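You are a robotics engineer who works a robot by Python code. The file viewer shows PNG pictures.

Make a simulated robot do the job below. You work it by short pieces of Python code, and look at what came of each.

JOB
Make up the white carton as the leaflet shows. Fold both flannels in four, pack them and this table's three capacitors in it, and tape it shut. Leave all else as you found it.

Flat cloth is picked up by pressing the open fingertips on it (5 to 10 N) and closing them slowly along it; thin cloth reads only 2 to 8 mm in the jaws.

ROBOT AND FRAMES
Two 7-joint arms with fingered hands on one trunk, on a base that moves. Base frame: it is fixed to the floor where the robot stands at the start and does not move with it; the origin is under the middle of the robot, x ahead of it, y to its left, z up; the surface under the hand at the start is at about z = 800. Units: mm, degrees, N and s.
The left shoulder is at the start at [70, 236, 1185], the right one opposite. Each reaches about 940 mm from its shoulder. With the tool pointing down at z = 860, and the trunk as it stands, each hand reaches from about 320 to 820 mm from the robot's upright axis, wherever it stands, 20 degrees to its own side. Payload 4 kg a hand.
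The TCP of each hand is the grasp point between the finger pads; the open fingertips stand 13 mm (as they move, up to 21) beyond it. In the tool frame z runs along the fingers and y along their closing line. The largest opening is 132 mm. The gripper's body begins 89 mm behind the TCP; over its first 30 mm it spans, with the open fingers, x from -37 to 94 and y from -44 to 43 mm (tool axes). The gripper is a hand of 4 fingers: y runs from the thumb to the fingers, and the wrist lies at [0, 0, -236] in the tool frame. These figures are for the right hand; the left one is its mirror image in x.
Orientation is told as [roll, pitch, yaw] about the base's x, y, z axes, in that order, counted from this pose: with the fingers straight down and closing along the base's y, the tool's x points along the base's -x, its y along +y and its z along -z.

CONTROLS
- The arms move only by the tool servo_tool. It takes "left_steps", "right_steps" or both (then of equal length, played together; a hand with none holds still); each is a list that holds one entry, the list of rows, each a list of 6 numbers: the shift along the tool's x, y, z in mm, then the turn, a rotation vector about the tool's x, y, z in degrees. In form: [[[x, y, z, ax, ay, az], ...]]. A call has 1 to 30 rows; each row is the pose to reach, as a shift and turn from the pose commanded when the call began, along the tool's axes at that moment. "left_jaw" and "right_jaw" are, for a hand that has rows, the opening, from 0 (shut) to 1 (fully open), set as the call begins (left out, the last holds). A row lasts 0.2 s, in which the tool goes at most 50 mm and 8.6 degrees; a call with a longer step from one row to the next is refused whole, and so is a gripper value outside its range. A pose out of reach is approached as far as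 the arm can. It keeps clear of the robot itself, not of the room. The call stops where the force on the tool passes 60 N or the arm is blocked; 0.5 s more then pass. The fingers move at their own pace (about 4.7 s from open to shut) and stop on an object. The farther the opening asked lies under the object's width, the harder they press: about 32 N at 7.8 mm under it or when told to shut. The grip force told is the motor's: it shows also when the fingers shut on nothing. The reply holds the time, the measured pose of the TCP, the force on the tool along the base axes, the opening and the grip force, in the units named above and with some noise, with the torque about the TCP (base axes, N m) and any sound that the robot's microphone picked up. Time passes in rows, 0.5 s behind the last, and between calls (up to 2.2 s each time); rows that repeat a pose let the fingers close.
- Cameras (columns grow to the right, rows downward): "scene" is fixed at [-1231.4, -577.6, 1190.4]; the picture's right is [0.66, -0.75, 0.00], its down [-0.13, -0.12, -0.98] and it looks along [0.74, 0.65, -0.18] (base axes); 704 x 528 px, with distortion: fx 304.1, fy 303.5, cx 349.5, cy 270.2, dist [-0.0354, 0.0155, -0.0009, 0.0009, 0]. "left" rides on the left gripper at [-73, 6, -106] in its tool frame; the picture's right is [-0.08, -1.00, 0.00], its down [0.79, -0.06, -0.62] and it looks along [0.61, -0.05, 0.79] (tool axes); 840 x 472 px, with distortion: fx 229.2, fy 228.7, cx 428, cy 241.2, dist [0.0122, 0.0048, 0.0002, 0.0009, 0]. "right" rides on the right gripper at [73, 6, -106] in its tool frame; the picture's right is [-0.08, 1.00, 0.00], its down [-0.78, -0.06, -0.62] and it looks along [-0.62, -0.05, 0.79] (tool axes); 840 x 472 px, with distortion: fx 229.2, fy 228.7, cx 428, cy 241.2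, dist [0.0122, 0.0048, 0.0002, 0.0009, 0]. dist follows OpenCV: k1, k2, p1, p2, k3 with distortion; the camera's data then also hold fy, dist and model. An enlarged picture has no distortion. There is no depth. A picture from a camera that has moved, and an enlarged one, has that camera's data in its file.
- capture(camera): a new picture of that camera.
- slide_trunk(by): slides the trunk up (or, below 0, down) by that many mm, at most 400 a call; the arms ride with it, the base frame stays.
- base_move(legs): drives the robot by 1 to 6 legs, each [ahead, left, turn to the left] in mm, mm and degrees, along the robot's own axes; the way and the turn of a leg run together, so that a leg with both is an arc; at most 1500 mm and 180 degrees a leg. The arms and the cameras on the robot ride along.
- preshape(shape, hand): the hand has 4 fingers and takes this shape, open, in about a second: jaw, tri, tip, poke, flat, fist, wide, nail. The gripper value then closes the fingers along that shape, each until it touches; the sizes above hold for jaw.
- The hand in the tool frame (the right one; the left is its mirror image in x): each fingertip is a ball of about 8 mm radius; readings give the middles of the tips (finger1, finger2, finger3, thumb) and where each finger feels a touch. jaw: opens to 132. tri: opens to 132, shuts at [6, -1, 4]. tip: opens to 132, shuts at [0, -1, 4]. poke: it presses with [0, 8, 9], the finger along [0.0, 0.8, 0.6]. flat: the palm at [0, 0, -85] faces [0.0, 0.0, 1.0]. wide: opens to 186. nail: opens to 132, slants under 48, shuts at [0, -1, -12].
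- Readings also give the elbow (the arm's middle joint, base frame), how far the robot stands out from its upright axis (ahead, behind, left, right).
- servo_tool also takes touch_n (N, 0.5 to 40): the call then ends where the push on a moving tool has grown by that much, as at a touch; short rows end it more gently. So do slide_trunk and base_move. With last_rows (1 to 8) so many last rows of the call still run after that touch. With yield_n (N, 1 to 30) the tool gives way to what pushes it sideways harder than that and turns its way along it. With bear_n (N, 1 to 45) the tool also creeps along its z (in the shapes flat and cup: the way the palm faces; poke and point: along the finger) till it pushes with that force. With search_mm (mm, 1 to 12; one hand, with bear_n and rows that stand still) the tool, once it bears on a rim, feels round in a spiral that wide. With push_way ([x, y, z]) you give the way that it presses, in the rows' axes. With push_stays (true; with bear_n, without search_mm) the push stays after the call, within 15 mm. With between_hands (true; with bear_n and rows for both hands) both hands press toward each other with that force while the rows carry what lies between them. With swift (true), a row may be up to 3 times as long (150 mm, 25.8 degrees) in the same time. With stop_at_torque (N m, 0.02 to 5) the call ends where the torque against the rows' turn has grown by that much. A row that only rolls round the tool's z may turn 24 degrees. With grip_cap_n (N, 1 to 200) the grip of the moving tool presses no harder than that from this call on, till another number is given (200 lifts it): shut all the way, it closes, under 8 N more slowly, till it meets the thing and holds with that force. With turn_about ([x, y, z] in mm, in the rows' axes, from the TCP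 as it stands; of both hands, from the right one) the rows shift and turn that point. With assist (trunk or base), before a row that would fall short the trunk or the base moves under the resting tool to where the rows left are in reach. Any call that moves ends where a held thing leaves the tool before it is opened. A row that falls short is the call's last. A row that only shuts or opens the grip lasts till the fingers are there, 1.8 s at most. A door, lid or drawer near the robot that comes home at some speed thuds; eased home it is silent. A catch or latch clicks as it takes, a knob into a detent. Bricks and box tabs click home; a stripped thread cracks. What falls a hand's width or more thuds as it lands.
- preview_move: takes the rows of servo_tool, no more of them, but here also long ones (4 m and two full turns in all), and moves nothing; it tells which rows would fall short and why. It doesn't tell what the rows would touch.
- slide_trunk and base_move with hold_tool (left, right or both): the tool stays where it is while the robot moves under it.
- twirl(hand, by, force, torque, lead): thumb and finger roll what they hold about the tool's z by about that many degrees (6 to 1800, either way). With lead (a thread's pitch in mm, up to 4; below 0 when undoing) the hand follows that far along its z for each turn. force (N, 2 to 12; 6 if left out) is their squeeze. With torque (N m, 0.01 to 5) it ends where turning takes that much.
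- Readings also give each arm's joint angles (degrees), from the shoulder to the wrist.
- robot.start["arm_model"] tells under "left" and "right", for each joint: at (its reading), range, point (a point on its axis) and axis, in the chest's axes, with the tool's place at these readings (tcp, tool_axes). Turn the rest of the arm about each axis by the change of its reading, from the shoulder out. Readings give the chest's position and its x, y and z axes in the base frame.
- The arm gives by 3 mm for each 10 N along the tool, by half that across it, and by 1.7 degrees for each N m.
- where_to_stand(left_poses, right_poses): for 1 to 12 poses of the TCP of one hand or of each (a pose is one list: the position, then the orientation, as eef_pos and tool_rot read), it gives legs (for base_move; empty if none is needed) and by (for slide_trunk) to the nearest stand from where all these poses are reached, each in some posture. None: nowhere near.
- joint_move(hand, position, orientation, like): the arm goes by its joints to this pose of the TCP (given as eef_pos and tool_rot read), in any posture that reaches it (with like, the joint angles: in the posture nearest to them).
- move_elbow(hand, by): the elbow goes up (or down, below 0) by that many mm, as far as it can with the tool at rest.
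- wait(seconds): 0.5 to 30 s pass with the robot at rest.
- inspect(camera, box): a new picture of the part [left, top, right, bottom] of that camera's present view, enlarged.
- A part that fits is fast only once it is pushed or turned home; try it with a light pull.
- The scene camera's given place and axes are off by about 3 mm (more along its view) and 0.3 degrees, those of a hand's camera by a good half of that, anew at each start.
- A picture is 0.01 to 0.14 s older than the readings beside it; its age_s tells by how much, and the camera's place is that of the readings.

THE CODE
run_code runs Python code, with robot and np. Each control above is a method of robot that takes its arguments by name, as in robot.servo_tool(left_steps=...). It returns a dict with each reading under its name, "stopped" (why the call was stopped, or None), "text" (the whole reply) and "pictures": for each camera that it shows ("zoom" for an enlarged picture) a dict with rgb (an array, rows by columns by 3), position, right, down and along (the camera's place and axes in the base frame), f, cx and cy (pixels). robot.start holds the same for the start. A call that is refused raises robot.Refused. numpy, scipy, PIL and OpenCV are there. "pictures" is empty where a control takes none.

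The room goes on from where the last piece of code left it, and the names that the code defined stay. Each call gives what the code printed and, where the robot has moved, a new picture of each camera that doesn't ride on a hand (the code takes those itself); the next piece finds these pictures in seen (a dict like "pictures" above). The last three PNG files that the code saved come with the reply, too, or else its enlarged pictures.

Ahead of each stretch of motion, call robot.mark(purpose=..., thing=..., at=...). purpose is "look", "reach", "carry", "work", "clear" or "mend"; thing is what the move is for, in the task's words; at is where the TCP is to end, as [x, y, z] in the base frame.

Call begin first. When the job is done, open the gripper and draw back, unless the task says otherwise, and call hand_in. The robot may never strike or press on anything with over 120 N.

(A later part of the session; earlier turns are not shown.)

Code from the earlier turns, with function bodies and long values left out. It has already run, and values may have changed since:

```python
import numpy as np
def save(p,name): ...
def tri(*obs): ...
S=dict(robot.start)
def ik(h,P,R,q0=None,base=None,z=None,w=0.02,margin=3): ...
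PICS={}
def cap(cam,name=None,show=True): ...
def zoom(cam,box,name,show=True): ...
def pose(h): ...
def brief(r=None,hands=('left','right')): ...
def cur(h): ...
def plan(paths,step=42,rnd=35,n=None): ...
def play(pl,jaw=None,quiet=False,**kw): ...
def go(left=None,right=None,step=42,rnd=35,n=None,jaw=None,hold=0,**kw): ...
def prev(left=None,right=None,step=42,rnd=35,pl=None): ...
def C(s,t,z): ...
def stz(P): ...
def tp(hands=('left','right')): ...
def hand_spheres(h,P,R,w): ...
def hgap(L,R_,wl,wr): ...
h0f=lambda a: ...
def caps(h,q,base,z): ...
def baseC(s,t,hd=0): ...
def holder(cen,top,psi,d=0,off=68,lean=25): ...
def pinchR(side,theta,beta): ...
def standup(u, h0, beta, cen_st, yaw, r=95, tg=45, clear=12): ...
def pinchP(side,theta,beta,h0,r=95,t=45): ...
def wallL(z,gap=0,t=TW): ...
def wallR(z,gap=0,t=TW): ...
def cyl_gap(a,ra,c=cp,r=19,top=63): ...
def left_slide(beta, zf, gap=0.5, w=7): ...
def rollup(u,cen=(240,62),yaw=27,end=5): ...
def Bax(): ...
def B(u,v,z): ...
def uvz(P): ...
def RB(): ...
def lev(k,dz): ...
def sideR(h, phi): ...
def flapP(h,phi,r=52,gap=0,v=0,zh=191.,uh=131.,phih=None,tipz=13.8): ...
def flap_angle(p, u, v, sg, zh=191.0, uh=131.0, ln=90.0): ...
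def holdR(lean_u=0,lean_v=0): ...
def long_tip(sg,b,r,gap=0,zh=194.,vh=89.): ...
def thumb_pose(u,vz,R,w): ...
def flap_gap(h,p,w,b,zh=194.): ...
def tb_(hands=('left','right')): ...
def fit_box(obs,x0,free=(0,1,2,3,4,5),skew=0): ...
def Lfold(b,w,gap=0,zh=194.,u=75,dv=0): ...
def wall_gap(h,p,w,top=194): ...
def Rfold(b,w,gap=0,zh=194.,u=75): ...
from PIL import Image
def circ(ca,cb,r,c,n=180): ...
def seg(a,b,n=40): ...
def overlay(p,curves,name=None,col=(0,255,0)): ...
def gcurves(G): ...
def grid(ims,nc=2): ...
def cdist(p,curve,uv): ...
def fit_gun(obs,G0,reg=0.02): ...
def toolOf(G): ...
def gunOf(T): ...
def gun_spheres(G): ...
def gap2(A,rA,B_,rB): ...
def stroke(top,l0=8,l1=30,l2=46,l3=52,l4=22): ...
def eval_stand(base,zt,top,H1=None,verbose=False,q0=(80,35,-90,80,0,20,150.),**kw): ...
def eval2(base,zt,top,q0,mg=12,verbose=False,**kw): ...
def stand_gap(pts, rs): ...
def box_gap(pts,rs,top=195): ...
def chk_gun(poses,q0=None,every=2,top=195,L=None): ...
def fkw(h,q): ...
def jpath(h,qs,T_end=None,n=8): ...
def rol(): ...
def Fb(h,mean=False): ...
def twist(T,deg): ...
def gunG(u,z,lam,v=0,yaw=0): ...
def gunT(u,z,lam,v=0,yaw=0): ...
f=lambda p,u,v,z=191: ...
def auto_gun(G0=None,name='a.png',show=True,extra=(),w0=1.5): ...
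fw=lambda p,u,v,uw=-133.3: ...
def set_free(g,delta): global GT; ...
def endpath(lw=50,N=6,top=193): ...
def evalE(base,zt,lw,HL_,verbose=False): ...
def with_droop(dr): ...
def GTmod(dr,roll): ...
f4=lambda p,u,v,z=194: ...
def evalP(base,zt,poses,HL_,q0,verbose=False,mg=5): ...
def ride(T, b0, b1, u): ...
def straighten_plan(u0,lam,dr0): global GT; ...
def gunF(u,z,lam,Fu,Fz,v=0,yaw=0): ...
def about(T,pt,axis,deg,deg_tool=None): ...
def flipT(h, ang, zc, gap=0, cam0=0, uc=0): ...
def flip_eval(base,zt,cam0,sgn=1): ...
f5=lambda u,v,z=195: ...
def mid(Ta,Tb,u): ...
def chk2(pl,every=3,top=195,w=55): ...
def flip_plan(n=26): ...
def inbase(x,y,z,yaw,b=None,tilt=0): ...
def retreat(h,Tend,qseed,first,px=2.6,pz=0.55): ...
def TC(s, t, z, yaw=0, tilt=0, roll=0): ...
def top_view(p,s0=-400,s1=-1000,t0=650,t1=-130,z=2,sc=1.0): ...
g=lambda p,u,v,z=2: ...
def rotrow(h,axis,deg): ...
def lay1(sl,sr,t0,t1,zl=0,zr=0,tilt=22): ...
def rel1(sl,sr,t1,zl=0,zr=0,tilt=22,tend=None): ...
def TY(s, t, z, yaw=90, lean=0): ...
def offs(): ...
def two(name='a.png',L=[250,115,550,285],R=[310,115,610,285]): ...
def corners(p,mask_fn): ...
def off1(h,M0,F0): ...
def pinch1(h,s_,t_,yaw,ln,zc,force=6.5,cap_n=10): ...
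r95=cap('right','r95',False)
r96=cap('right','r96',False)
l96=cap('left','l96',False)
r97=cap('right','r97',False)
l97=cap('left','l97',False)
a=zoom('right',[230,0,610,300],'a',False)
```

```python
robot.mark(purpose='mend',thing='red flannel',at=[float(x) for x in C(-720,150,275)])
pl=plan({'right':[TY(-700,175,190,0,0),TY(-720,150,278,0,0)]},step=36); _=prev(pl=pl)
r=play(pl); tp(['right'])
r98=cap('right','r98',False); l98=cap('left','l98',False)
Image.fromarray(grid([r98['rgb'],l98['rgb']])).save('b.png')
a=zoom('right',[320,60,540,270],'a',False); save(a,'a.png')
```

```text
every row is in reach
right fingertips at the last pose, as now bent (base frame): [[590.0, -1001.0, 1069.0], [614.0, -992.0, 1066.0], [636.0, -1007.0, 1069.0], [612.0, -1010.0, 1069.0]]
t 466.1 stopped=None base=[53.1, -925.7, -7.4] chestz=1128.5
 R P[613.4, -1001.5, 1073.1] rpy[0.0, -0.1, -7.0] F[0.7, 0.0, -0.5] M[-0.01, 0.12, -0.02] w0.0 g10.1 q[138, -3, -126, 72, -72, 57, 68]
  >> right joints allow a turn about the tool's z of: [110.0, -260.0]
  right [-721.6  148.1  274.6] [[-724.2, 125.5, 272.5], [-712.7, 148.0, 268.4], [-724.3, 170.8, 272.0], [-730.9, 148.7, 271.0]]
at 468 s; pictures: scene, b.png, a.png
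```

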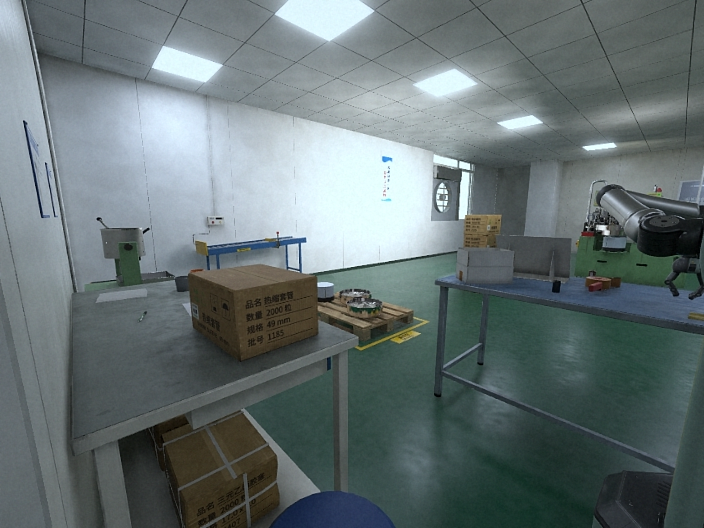

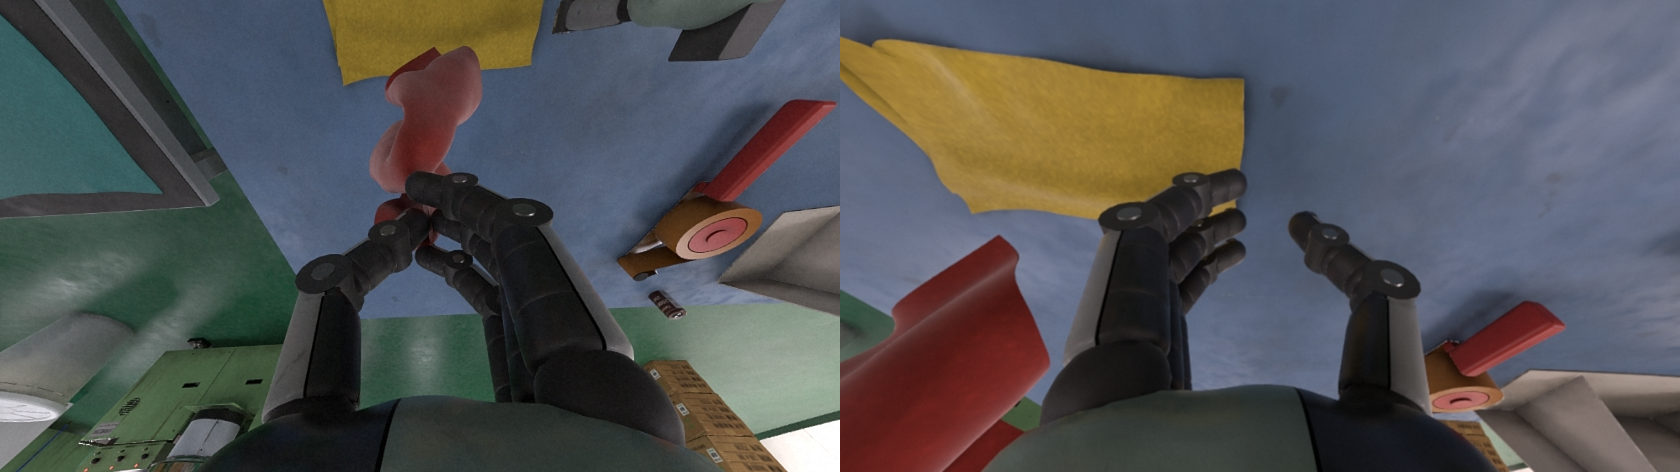

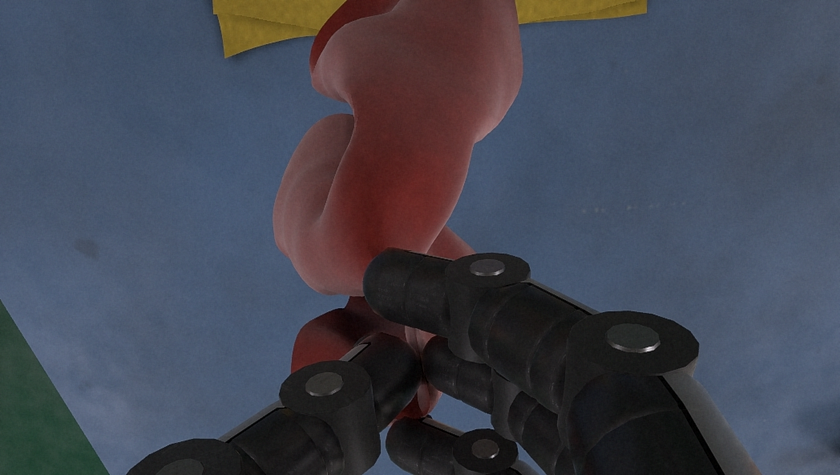

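```python
brief(); tp()
r98=cap('right','r98',False); l98=cap('left','l98',False)
a=zoom('right',[340,20,520,200],'a',False); b_=zoom('left',[0,200,260,472],'b',False)
save(a,'a.png'); save(b_,'b.png')
for pr,pl_ in (((435,47),(160,236)),((470,46),(208,365)),((386,85),(55,305)),((470,46),(178,256))):
    X,e=tri((r98,*pr),(l98,*pl_)); print(pr,pl_,stz(X).round(),e)
```

```text
t 466.1 stopped=None base=[53.1, -925.7, -7.4] chestz=1128.5
 L P[521.5, -826.1, 880.4] rpy[0.3, -0.2, 172.8] F[0.0, -0.1, -0.1] M[0.02, -0.01, 0.01] w24.0 g0.0 q[121, 35, -116, 121, -70, 18, 83]
 R P[613.4, -1001.5, 1073.1] rpy[0.0, -0.1, -7.0] F[0.7, 0.0, -0.5] M[-0.01, 0.12, -0.02] w0.0 g10.1 q[138, -3, -126, 72, -72, 57, 68]
  left [-559.2   34.8   81.9] [[-579.4, 12.2, 76.8], [-578.9, 34.0, 77.1], [-579.8, 58.2, 77.2], [-537.0, 34.0, 77.8]]
  right [-721.6  148.1  274.6] [[-724.2, 125.5, 272.5], [-712.7, 148.0, 268.4], [-724.3, 170.8, 272.0], [-730.9, 148.7, 271.0]]
(435, 47) (160, 236) [-712.   60.   80.] [5.5, 5.5]
(470, 46) (208, 365) [-672.   77.  136.] [13.8, 13.8]
(386, 85) (55, 305) [-761.   89.  106.] [1.8, 1.8]
(470, 46) (178, 256) [-683.   59.  100.] [9.3, 9.3]
at 469 s; pictures: a.png, b.png
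```

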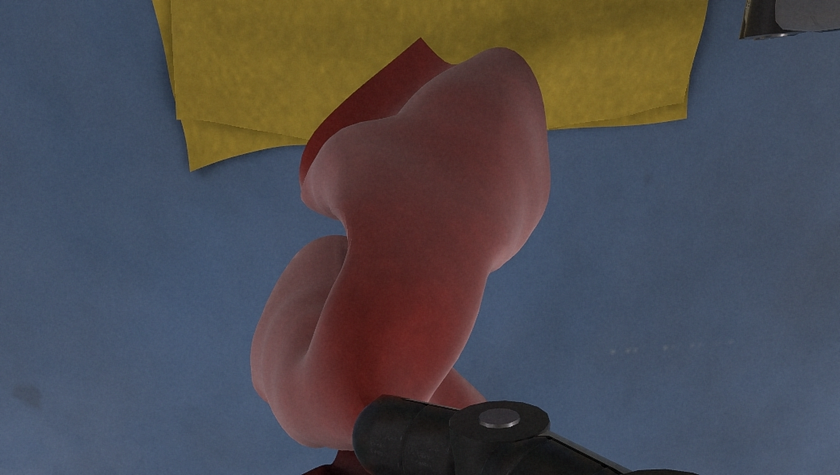

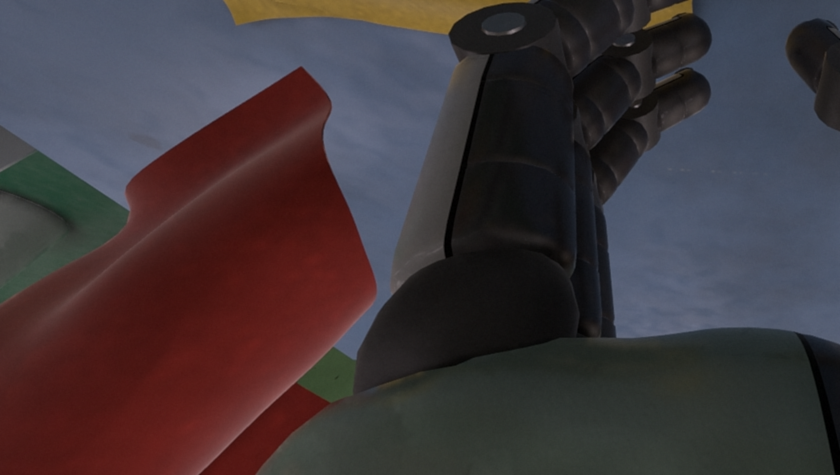

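```python
def armgap(pl,other,w=24):
    h=next(iter(pl)); b0=S['robot x, y, heading']; z0=S['chest position'][2]
    qo=np.array(S[other+'_joint angles'],float); a,ra=caps(other,qo,b0,z0); hs,hr=hand_spheres(other,*pose(other),S[other+'_width']); O=np.vstack([a[3:],hs]); rO=np.r_[ra[3:],hr]
    q=np.array(S[h+'_joint angles'],float); out=[]
    for T in pl[h]:
        q,e,er=ik(h,*T,q0=q); a,ra=caps(h,q,b0,z0); hs,hr=hand_spheres(h,*T,w); out.append(round(gap2(np.vstack([a[3:],hs]),np.r_[ra[3:],hr],O,rO)))
    return out,q.round().astype(int).tolist(),round(e+3*er)
pl=plan({'right':[TY(-702,212,228,-45,0),TY(-770,212,130,-55,0),TY(-868,208,32,-55,0)]},step=28)
print(len(pl['right']),armgap(pl,'left')); _=prev(pl=pl)
```

```text
20 ([94, 97, 94, 89, 85, 83, 82, 82, 84, 88, 96, 107, 121, 139, 153, 164, 177, 187, 196, 201], [110, 17, -125, 75, -66, 26, 113], 0)
every row is in reach
right fingertips at the last pose, as now bent (base frame): [[640.0, -1136.0, 823.0], [661.0, -1151.0, 820.0], [661.0, -1177.0, 823.0], [645.0, -1159.0, 823.0]]
at 469 s; pictures: scene
```

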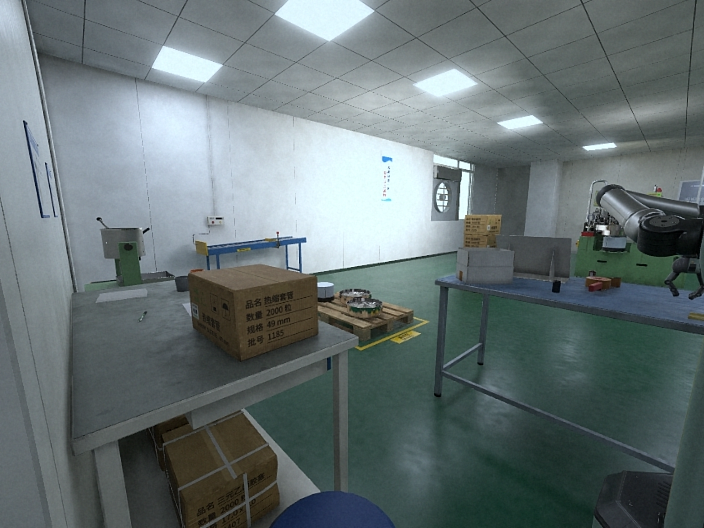

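```python
pL=plan({'left':[TY(-535,190,110,90,0)]},n=14)['left']
pl2={'right':pl['right']+[pl['right'][-1]]*2,'left':[cur('left')]*8+pL}
print(min(hgap(a,b_,24,0) for a,b_ in zip(pl2['left'],pl2['right'])))
robot.mark(purpose='mend',thing='red flannel',at=[float(x) for x in pl['right'][-1][0]])
r=play(pl2); tp()
r99=cap('right','r99',False); l99=cap('left','l99',False)
Image.fromarray(grid([l99['rgb'],r99['rgb']])).save('c.png')
Image.fromarray(grid([top_view(l99,-550,-1000,380,40,4,1.6),top_view(r99,-550,-1000,380,40,4,1.6)])).save('b.png')
```

```text
78.68391511240645
t 474.3 stopped=None base=[53.1, -925.7, -7.4] chestz=1128.6
 R P[653.1, -1154.9, 826.2] rpy[0.0, 0.0, -62.0] F[0.3, 0.2, -0.1] M[-0.03, 0.05, -0.02] w0.0 g9.7 q[110, 17, -126, 77, -65, 25, 114]
 L P[678.4, -821.3, 905.2] rpy[0.1, -0.1, 82.9] F[0.2, 0.4, 0.1] M[-0.07, 0.02, 0.01] w24.0 g0.1 q[123, 21, -130, 85, -66, 32, -30]
  >> left joints allow a turn about the tool's z of: [150.0, -210.0] | right joints allow a turn about the tool's z of: [60.0, -300.0]
  left [-534.6  189.9  106.7] [[-512.1, 169.6, 101.5], [-533.9, 170.2, 101.8], [-558.1, 169.3, 102.0], [-533.7, 212.1, 102.7]]
  right [-868.7  206.9   27.7] [[-851.6, 191.7, 25.6], [-862.8, 214.8, 20.5], [-888.8, 217.6, 25.1], [-873.5, 200.6, 24.6]]
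at 474 s; pictures: scene, c.png, b.png
```

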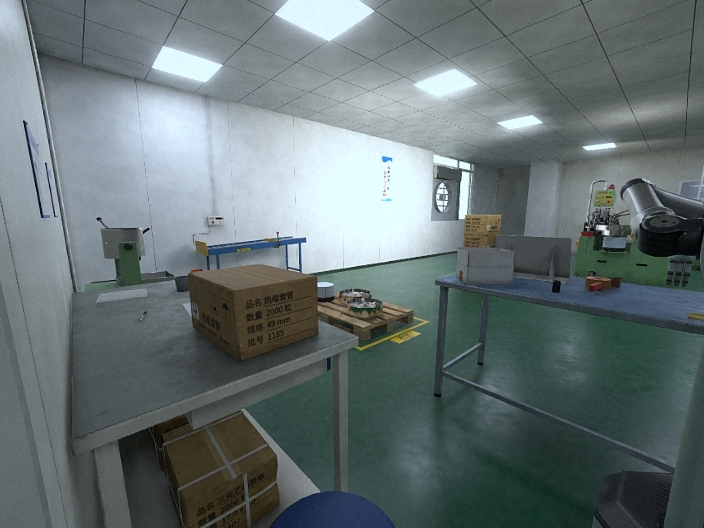

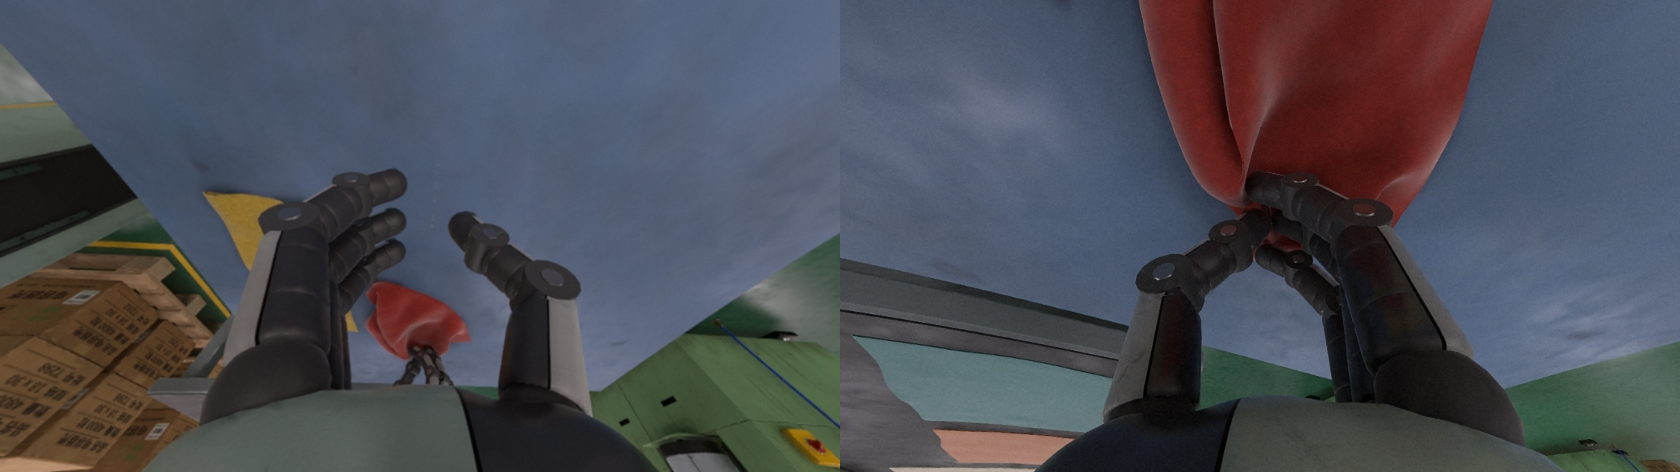

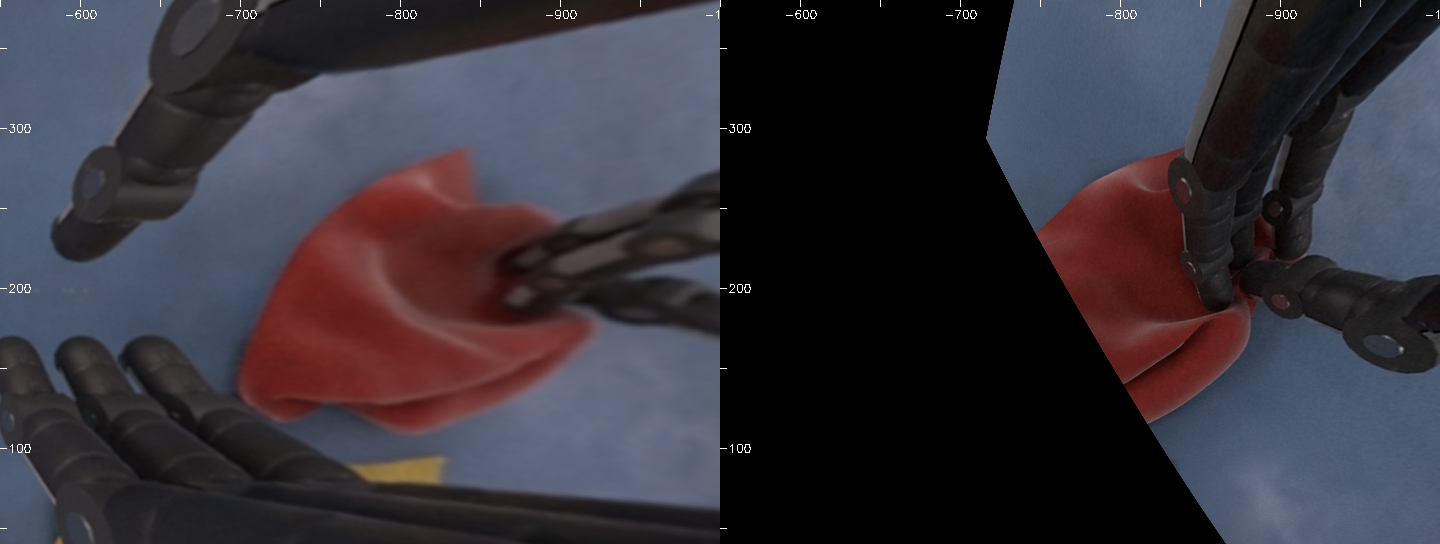

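```python
a=zoom('left',[345,268,495,375],'zr1',False); save(a,'a.png')
Image.fromarray(top_view(a,-660,-960,330,80,4,3)).save('b.png')
```

```text
at 474 s; pictures: a.png, b.png
```

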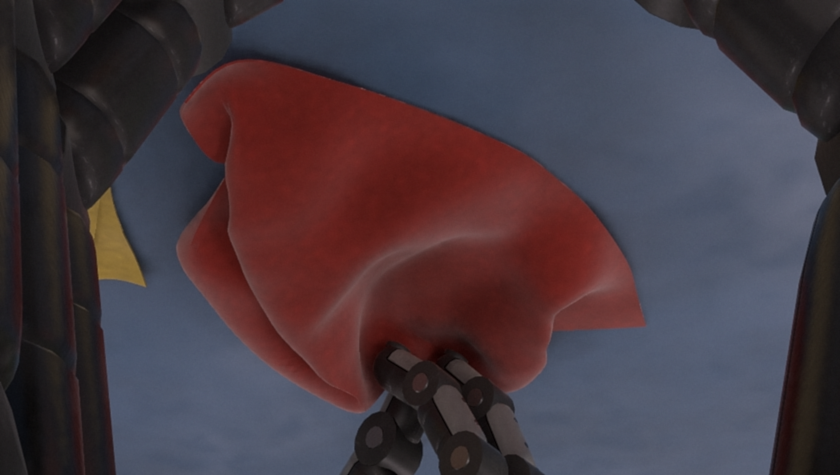

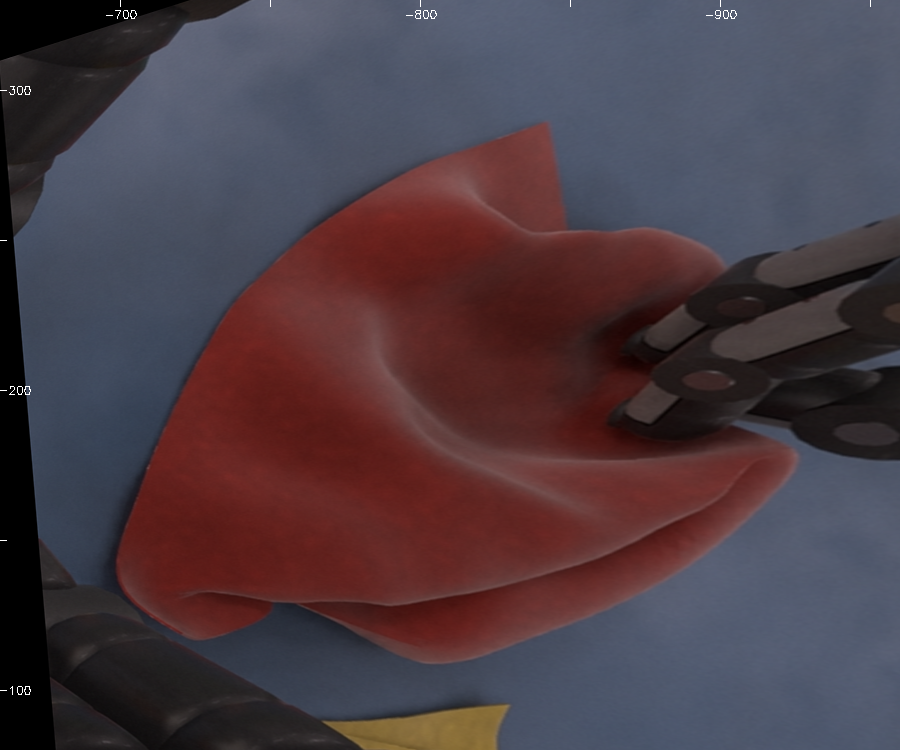

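```python
s_,t_,z_=stz(pose('right')[0])
robot.mark(purpose='mend',thing='red flannel',at=[float(x) for x in C(-822,255,70)])
r=play({'right':[TY(s_,t_,z_+x,-55,0) for x in(0,1,3,10,30,55)]},jaw={'right':18/132},quiet=True)
pR=plan({'right':[TY(-850,225,115,20,0),TY(-824,252,75,107,0)]},step=47)['right']; n=len(pR)
pL=plan({'left':[TY(-620,150,105,130,0),TY(-700,150,85,161,0)]},n=n)['left']
pl={'right':pR,'left':pL}; print(n,[round(hgap(a,b_,18,18)) for a,b_ in zip(pL,pR)]); _=prev(pl=pl)
```

```text
22 [184, 183, 182, 183, 184, 182, 175, 167, 159, 152, 143, 135, 127, 119, 110, 99, 87, 76, 65, 55, 49, 46]
every row is in reach
left fingertips at the last pose, as now bent (base frame): [[588.0, -988.0, 875.0], [609.0, -998.0, 875.0], [630.0, -1008.0, 875.0], [627.0, -960.0, 876.0]]
right fingertips at the last pose, as now bent (base frame): [[689.0, -1142.0, 863.0], [685.0, -1120.0, 864.0], [681.0, -1097.0, 864.0], [721.0, -1114.0, 865.0]]
at 476 s; pictures: scene
```

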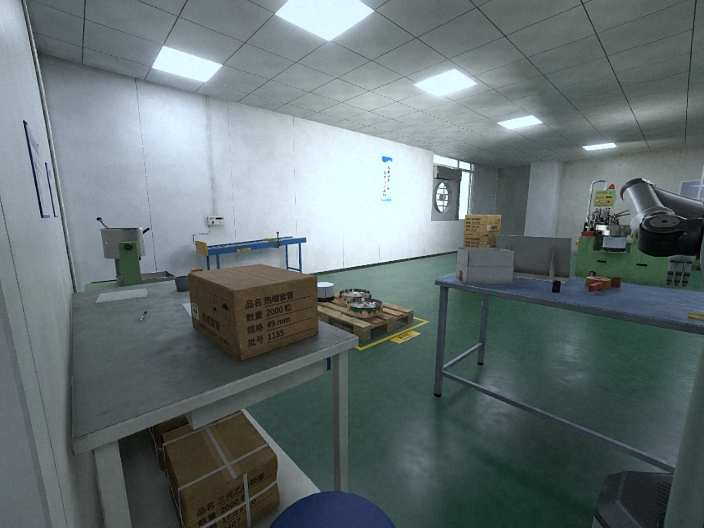

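```python
r=play(pl,jaw={'left':20/132}); tp()
r100=cap('right','r100',False); l100=cap('left','l100',False)
Image.fromarray(grid([l100['rgb'],r100['rgb']])).save('c.png')
Image.fromarray(grid([top_view(l100,-650,-960,330,60,4,2.4),top_view(r100,-650,-960,330,60,4,2.4)])).save('b.png')
two(L=[230,100,530,300],R=[330,100,630,300])
```

```text
t 481.0 stopped=None base=[53.1, -925.7, -7.4] chestz=1128.9
 R P[702.6, -1117.0, 869.2] rpy[-0.1, 0.2, 100.0] F[-0.2, -0.2, 0.1] M[0.02, -0.02, -0.01] w17.2 g0.1 q[112, 4, -131, 60, -66, 38, -52]
 L P[618.1, -979.8, 879.9] rpy[0.0, -0.2, 153.9] F[0.2, 0.2, 0.2] M[-0.03, 0.03, 0.01] w20.0 g0.0 q[113, 7, -114, 82, -72, 26, 56]
  >> left joints allow a turn about the tool's z of: [250.0, -120.0] | right joints allow a turn about the tool's z of: [230.0, -130.0]
  left [-699.5  150.1   81.4] [[-709.1, 122.8, 75.2], [-716.8, 143.8, 76.3], [-724.7, 165.6, 74.5], [-681.0, 156.6, 77.8]]
  right [-824.9  251.2   70.7] [[-852.4, 241.9, 64.9], [-829.5, 235.3, 65.3], [-807.9, 227.8, 65.2], [-819.2, 269.7, 66.6]]
at 481 s; pictures: scene, c.png, b.png, a.png
```

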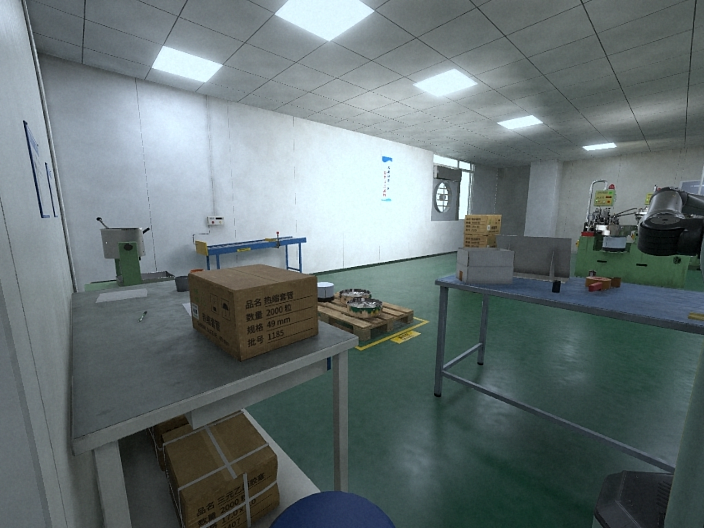

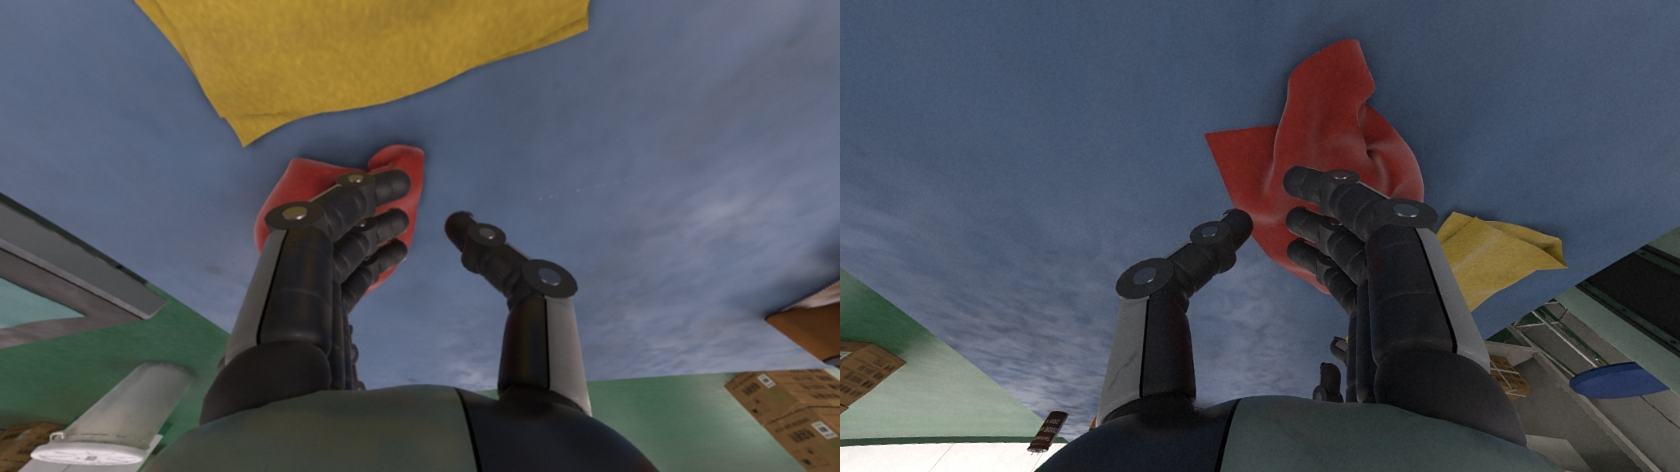

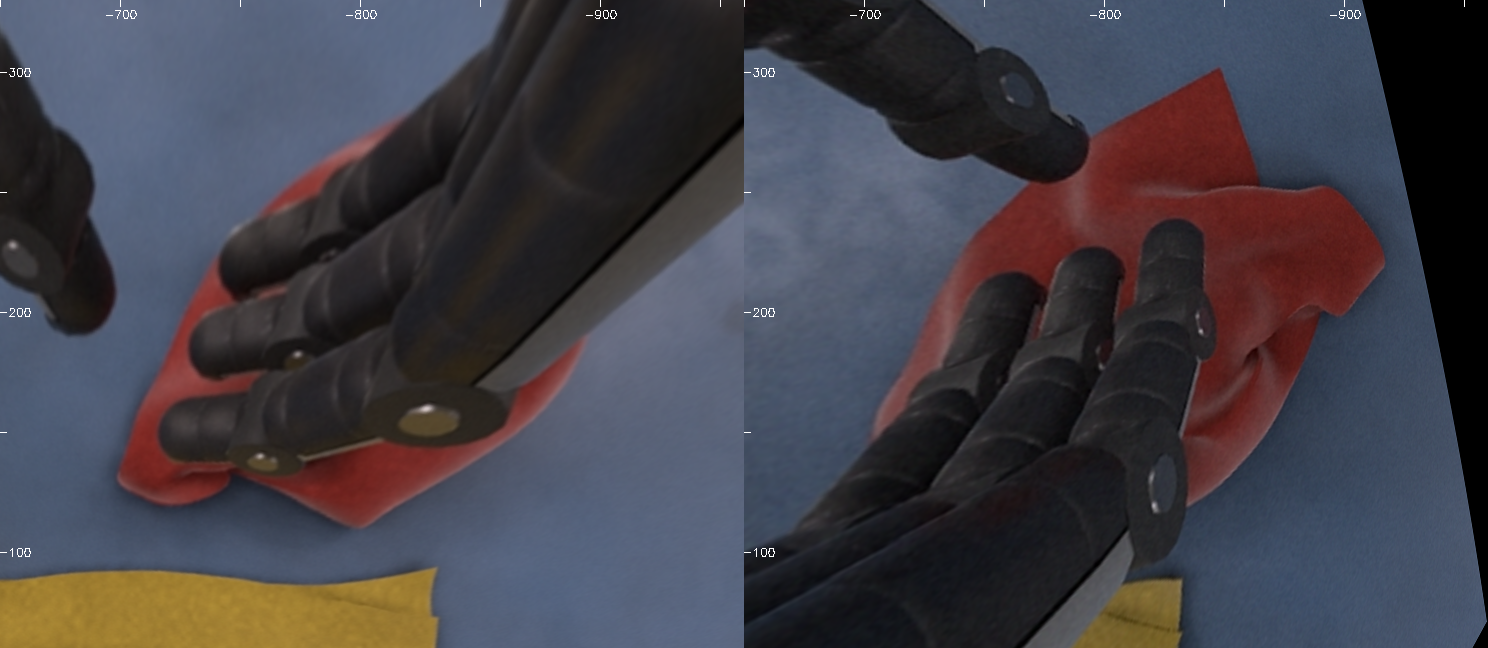

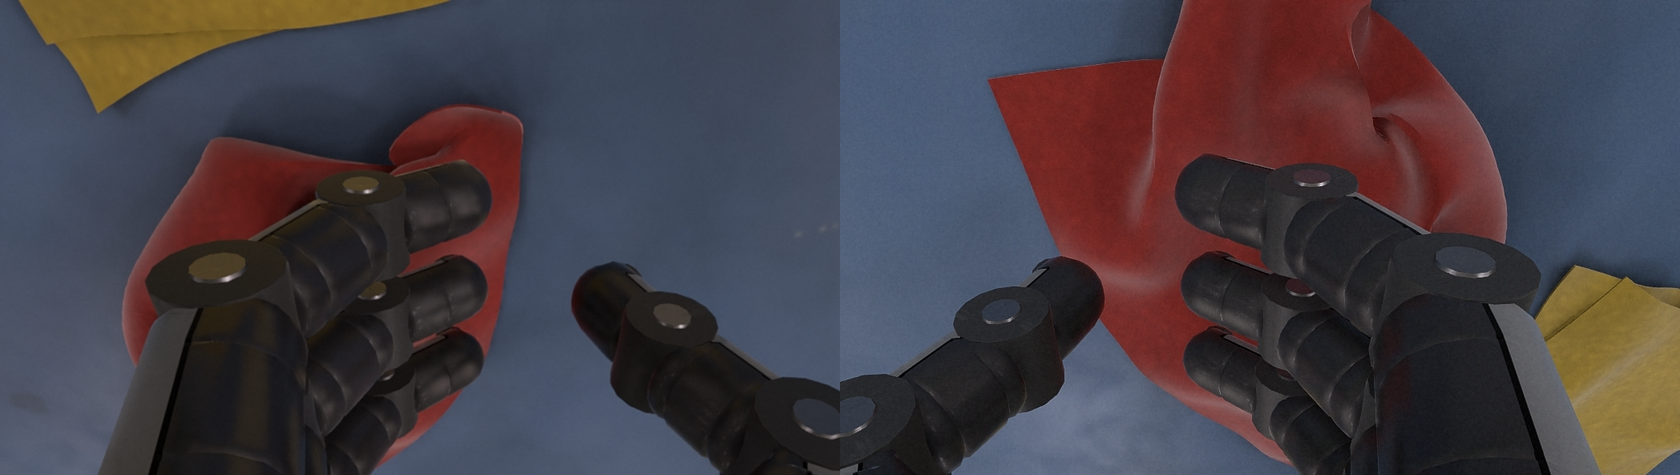

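```python
TL=TY(-745.7,159.3,19,157,-2.0); TR=TY(-821,257.5,20.5,115,-2.0)
print(hgap(TL,TR,20,17))
pl=plan({'left':[TY(-742,158,50,157,-2),TL],'right':[TY(-821,257,50,115,-2),TR]},step=24,rnd=15); _=prev(pl=pl)
M0={h:np.array(S[h+'_moment']) for h in('left','right')}; F0={h:S[h+'_force'][2] for h in('left','right')}
robot.mark(purpose='mend',thing='red flannel',at=[float(x) for x in TR[0]])
if hgap(TL,TR,20,17)>8:
    r=play(pl,quiet=True)
    r=play({'left':[TY(-745.7,159.3,16,157,-2.0)]*3,'right':[TY(-821,257.5,18,115,-2.0)]*3},bear_n=5); tp()
    o={h:off1(h,M0[h],F0[h]) for h in M0}; print(o)
    two(L=[300,110,560,290],R=[300,110,560,290])
```

```text
8.194895677899915
every row is in reach
left fingertips at the last pose, as now bent (base frame): [[592.0, -1031.0, 809.0], [612.0, -1042.0, 810.0], [631.0, -1055.0, 809.0], [631.0, -1009.0, 809.0]]
right fingertips at the last pose, as now bent (base frame): [[699.0, -1141.0, 809.0], [692.0, -1120.0, 810.0], [685.0, -1098.0, 810.0], [726.0, -1109.0, 810.0]]
t 484.0 stopped=None base=[53.0, -925.7, -7.4] chestz=1128.3
 L P[621.0, -1026.5, 813.7] rpy[1.9, -0.1, 149.8] F[-0.4, -0.1, 6.0] M[0.05, 0.01, 0.02] w21.2 g0.1 q[115, -5, -134, 78, -47, 34, 64]
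 R P[708.8, -1114.6, 816.5] rpy[1.9, 0.0, 107.6] F[-0.6, 0.0, 6.2] M[-0.01, 0.11, 0.0] w18.0 g0.0 q[105, 0, -133, 51, -66, 39, -62]
  >> left_mean force: [0.08, 0.51, 7.96] | right_mean force: [-0.58, -0.33, 6.56] | right_touch: [-, -, -, [2.3, -21.0, 14.5]] | left joints allow a turn about the tool's z of: [240.0, 0.0] | right joints allow a turn about the tool's z of: [250.0, 0.0]
  left [-745.4  158.8   15.2] [[-752.7, 130.6, 11.4], [-762.4, 151.3, 10.7], [-771.2, 172.4, 10.5], [-727.8, 166.5, 12.0]]
  right [-821.7  257.1   18. ] [[-849.8, 250.5, 14.2], [-828.0, 242.6, 13.0], [-808.0, 231.5, 13.2], [-813.9, 272.9, 13.5]]
{'left': (13.648304702487147, -3.9579421943472908), 'right': (-21.78897869128807, -1.7561255350441602)}
at 484 s; pictures: scene, a.png
```

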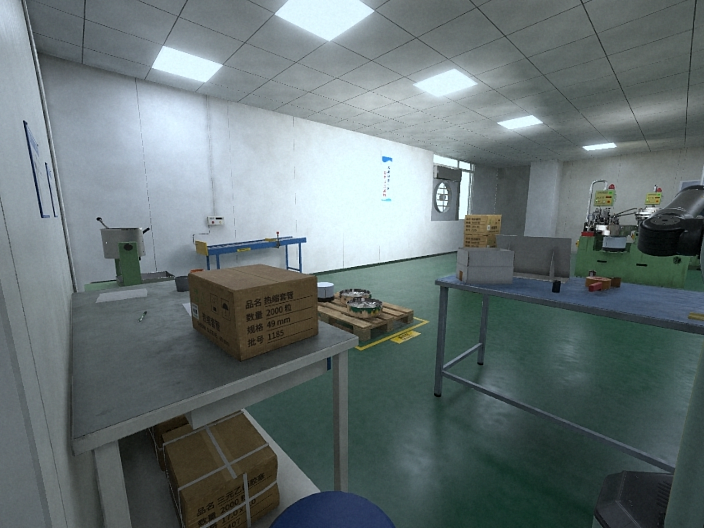

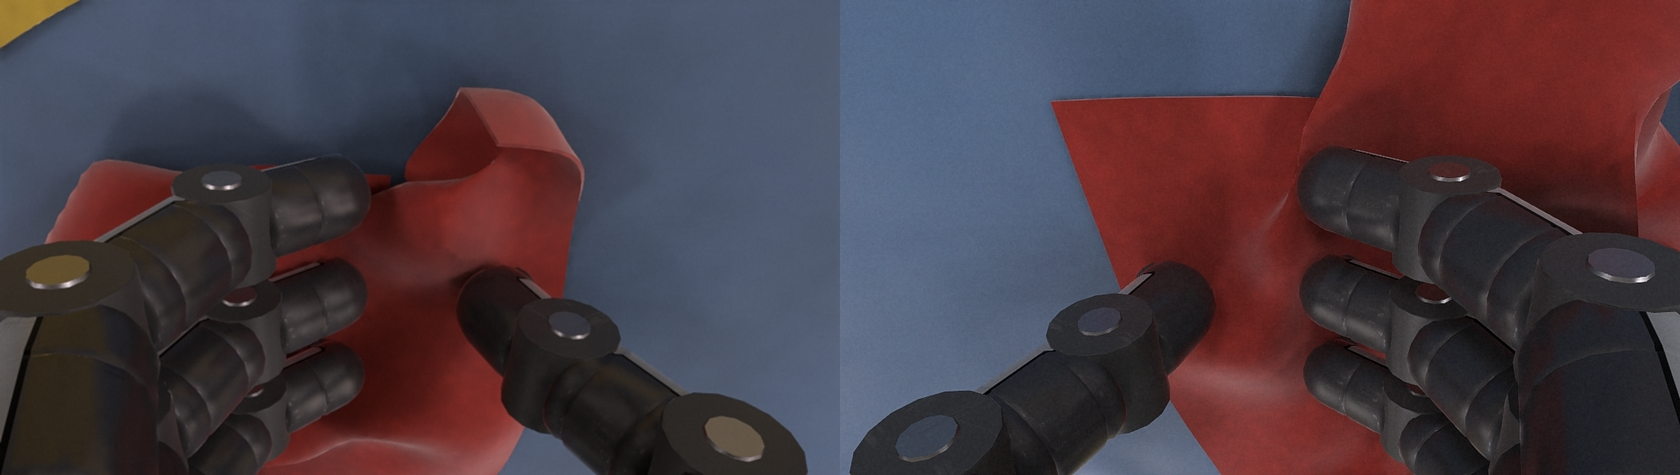

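```python
pl={}
for h,yaw,ln,mv in(('left',157,-1.6,5),('right',115,-3.0,7)):
    s_,t_,z_=stz(pose(h)[0]); n_=np.array([np.sin(np.radians(yaw-90)),np.cos(np.radians(yaw-90))])
    pl[h]=[TY(s_-n_[0]*mv*u,t_-n_[1]*mv*u,z_-0.5,yaw,ln) for u in(.3,.65,1,1,1,1,1)]
r=play(pl,jaw={'left':0,'right':0},bear_n=6,grip_cap_n=12,quiet=True); tp()
pl={}
for h,yaw,ds,dt in(('left',157,14,0),('right',115,-6,-4)):
    s_,t_,z_=stz(pose(h)[0]); pl[h]=[TY(s_+ds*u,t_+dt*u,z_+x,yaw-6*u,1.5*u) for u,x in((0,6),(.25,20),(.7,38),(1,48))]
r=play(pl); tp()
r101=cap('right','r101',False); l101=cap('left','l101',False)
Image.fromarray(grid([l101['rgb'],r101['rgb']])).save('c.png'); two(L=[280,90,580,300],R=[280,90,580,300])
```

```text
left [-749.8  157.5   15.3] [[-740.3, 135.5, 12.1], [-756.8, 155.0, 10.5], [-756.6, 178.6, 12.8], [-740.1, 161.7, 13.3]]
  right [-824.1  251.6   19.2] [[-842.6, 265.4, 15.7], [-826.7, 244.7, 12.8], [-802.8, 244.4, 15.0], [-820.1, 260.3, 13.9]]
t 488.2 stopped=None base=[53.1, -925.7, -7.4] chestz=1129.1
 L P[620.4, -1017.3, 859.8] rpy[-1.3, -0.2, 144.0] F[-0.2, 0.1, 0.0] M[-0.02, -0.03, 0.01] w0.0 g12.0 q[121, -5, -132, 80, -51, 36, 58]
 R P[697.1, -1122.4, 862.9] rpy[-1.4, -0.1, 102.2] F[0.2, -0.2, -0.1] M[0.04, 0.03, -0.01] w0.0 g2.6 q[110, 8, -124, 63, -69, 30, -55]
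  >> left joints allow a turn about the tool's z of: [240.0, -10.0] | right joints allow a turn about the tool's z of: [230.0, -10.0]
  left [-736.4  157.1   61.3] [[-722.7, 138.0, 58.3], [-743.5, 153.7, 56.2], [-743.8, 179.8, 58.6], [-730.9, 160.7, 60.5]]
  right [-830.9  246.4   64.4] [[-853.3, 252.1, 59.5], [-834.1, 238.9, 56.6], [-810.1, 236.2, 59.6], [-828.6, 251.8, 61.3]]
at 489 s; pictures: scene, c.png, a.png
```

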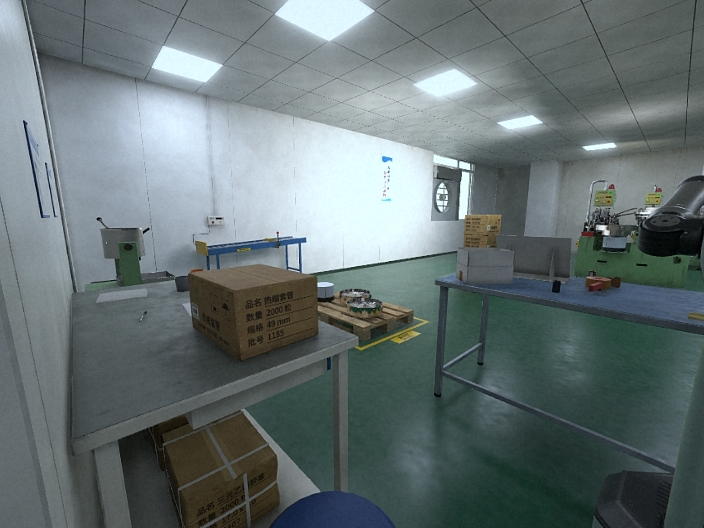

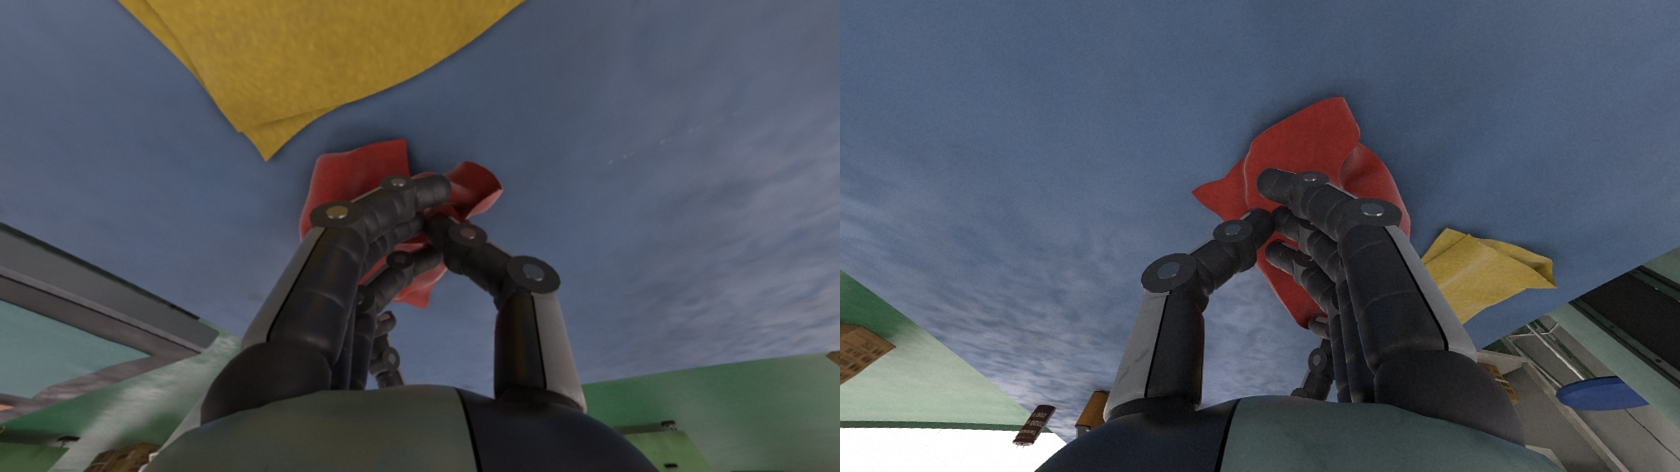

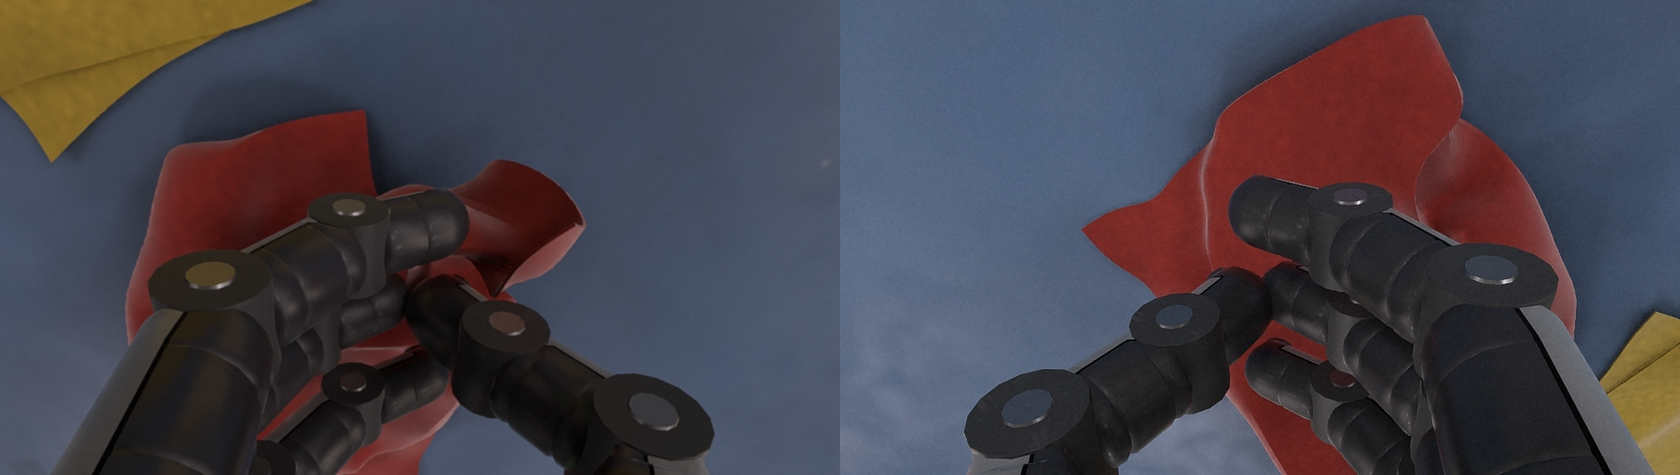

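```python
a=zoom('right',[330,70,600,340],'zr2',False)
Image.fromarray(grid([top_view(r101,-680,-960,340,80,3,3)])).save('b.png')
print(g(r101,352,192),g(r101,395,175),g(r101,385,222),g(l101,427,308))
```

```text
[-805.6  303.7    2. ] [-829.1  272.5    2. ] [-784.   273.6    2. ] [-801.1  300.1    2. ]
at 489 s; pictures: b.png
```

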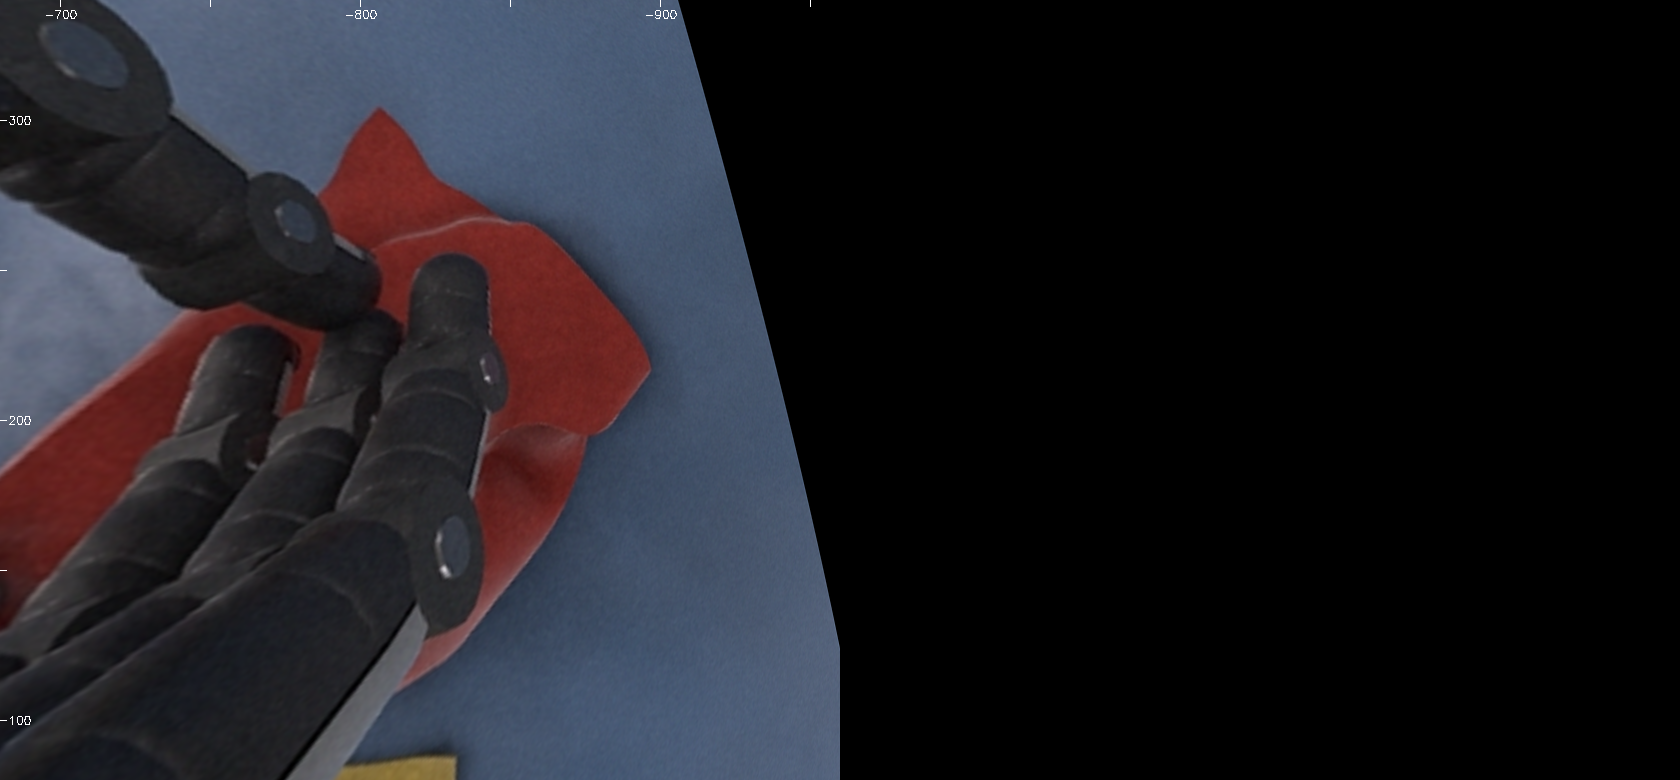

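```python
pl=plan({'left':[TY(-690,185,66,135,0),TY(-640,235,52,108,0)],'right':[TY(-822,250,70,103,0)]},step=30)
print([round(hgap(a,b_,0,20)) for a,b_ in zip(pl['left'],pl['right'])])
robot.mark(purpose='mend',thing='red flannel',at=[float(x) for x in pl['left'][-1][0]])
r=play(pl,jaw={'right':20/132}); tp()
r102=cap('right','r102',False); l102=cap('left','l102',False)
Image.fromarray(grid([l102['rgb'],r102['rgb']])).save('c.png'); two(L=[280,90,580,390],R=[280,90,580,390])
Image.fromarray(grid([top_view(l102,-580,-920,360,80,3,2.4),top_view(r102,-580,-920,360,80,3,2.4)])).save('b.png')
```

```text
[10, 13, 19, 25, 31, 36, 42, 48, 54, 59, 62]
t 492.0 stopped=None base=[53.1, -925.7, -7.4] chestz=1128.7
 L P[709.7, -931.7, 847.9] rpy[0.1, -0.3, 100.8] F[-0.1, 0.0, -0.1] M[-0.02, -0.02, 0.02] w0.0 g11.4 q[110, 3, -128, 63, -66, 34, -12]
 R P[700.6, -1114.6, 865.1] rpy[0.1, 0.2, 96.1] F[0.0, -0.4, -0.2] M[0.07, 0.02, -0.01] w20.8 g0.0 q[109, 5, -125, 57, -72, 33, -52]
  >> left joints allow a turn about the tool's z of: [170.0, -190.0] | right joints allow a turn about the tool's z of: [230.0, -140.0]
  left [-640.2  234.9   49.4] [[-617.2, 231.6, 47.1], [-642.4, 226.4, 43.5], [-659.5, 247.8, 46.7], [-638.6, 241.2, 48.5]]
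  right [-822.8  248.9   66.6] [[-849.7, 237.4, 61.7], [-827.1, 231.6, 60.5], [-804.4, 227.2, 61.8], [-817.3, 268.2, 63.8]]
at 492 s; pictures: scene, c.png, a.png, b.png
```

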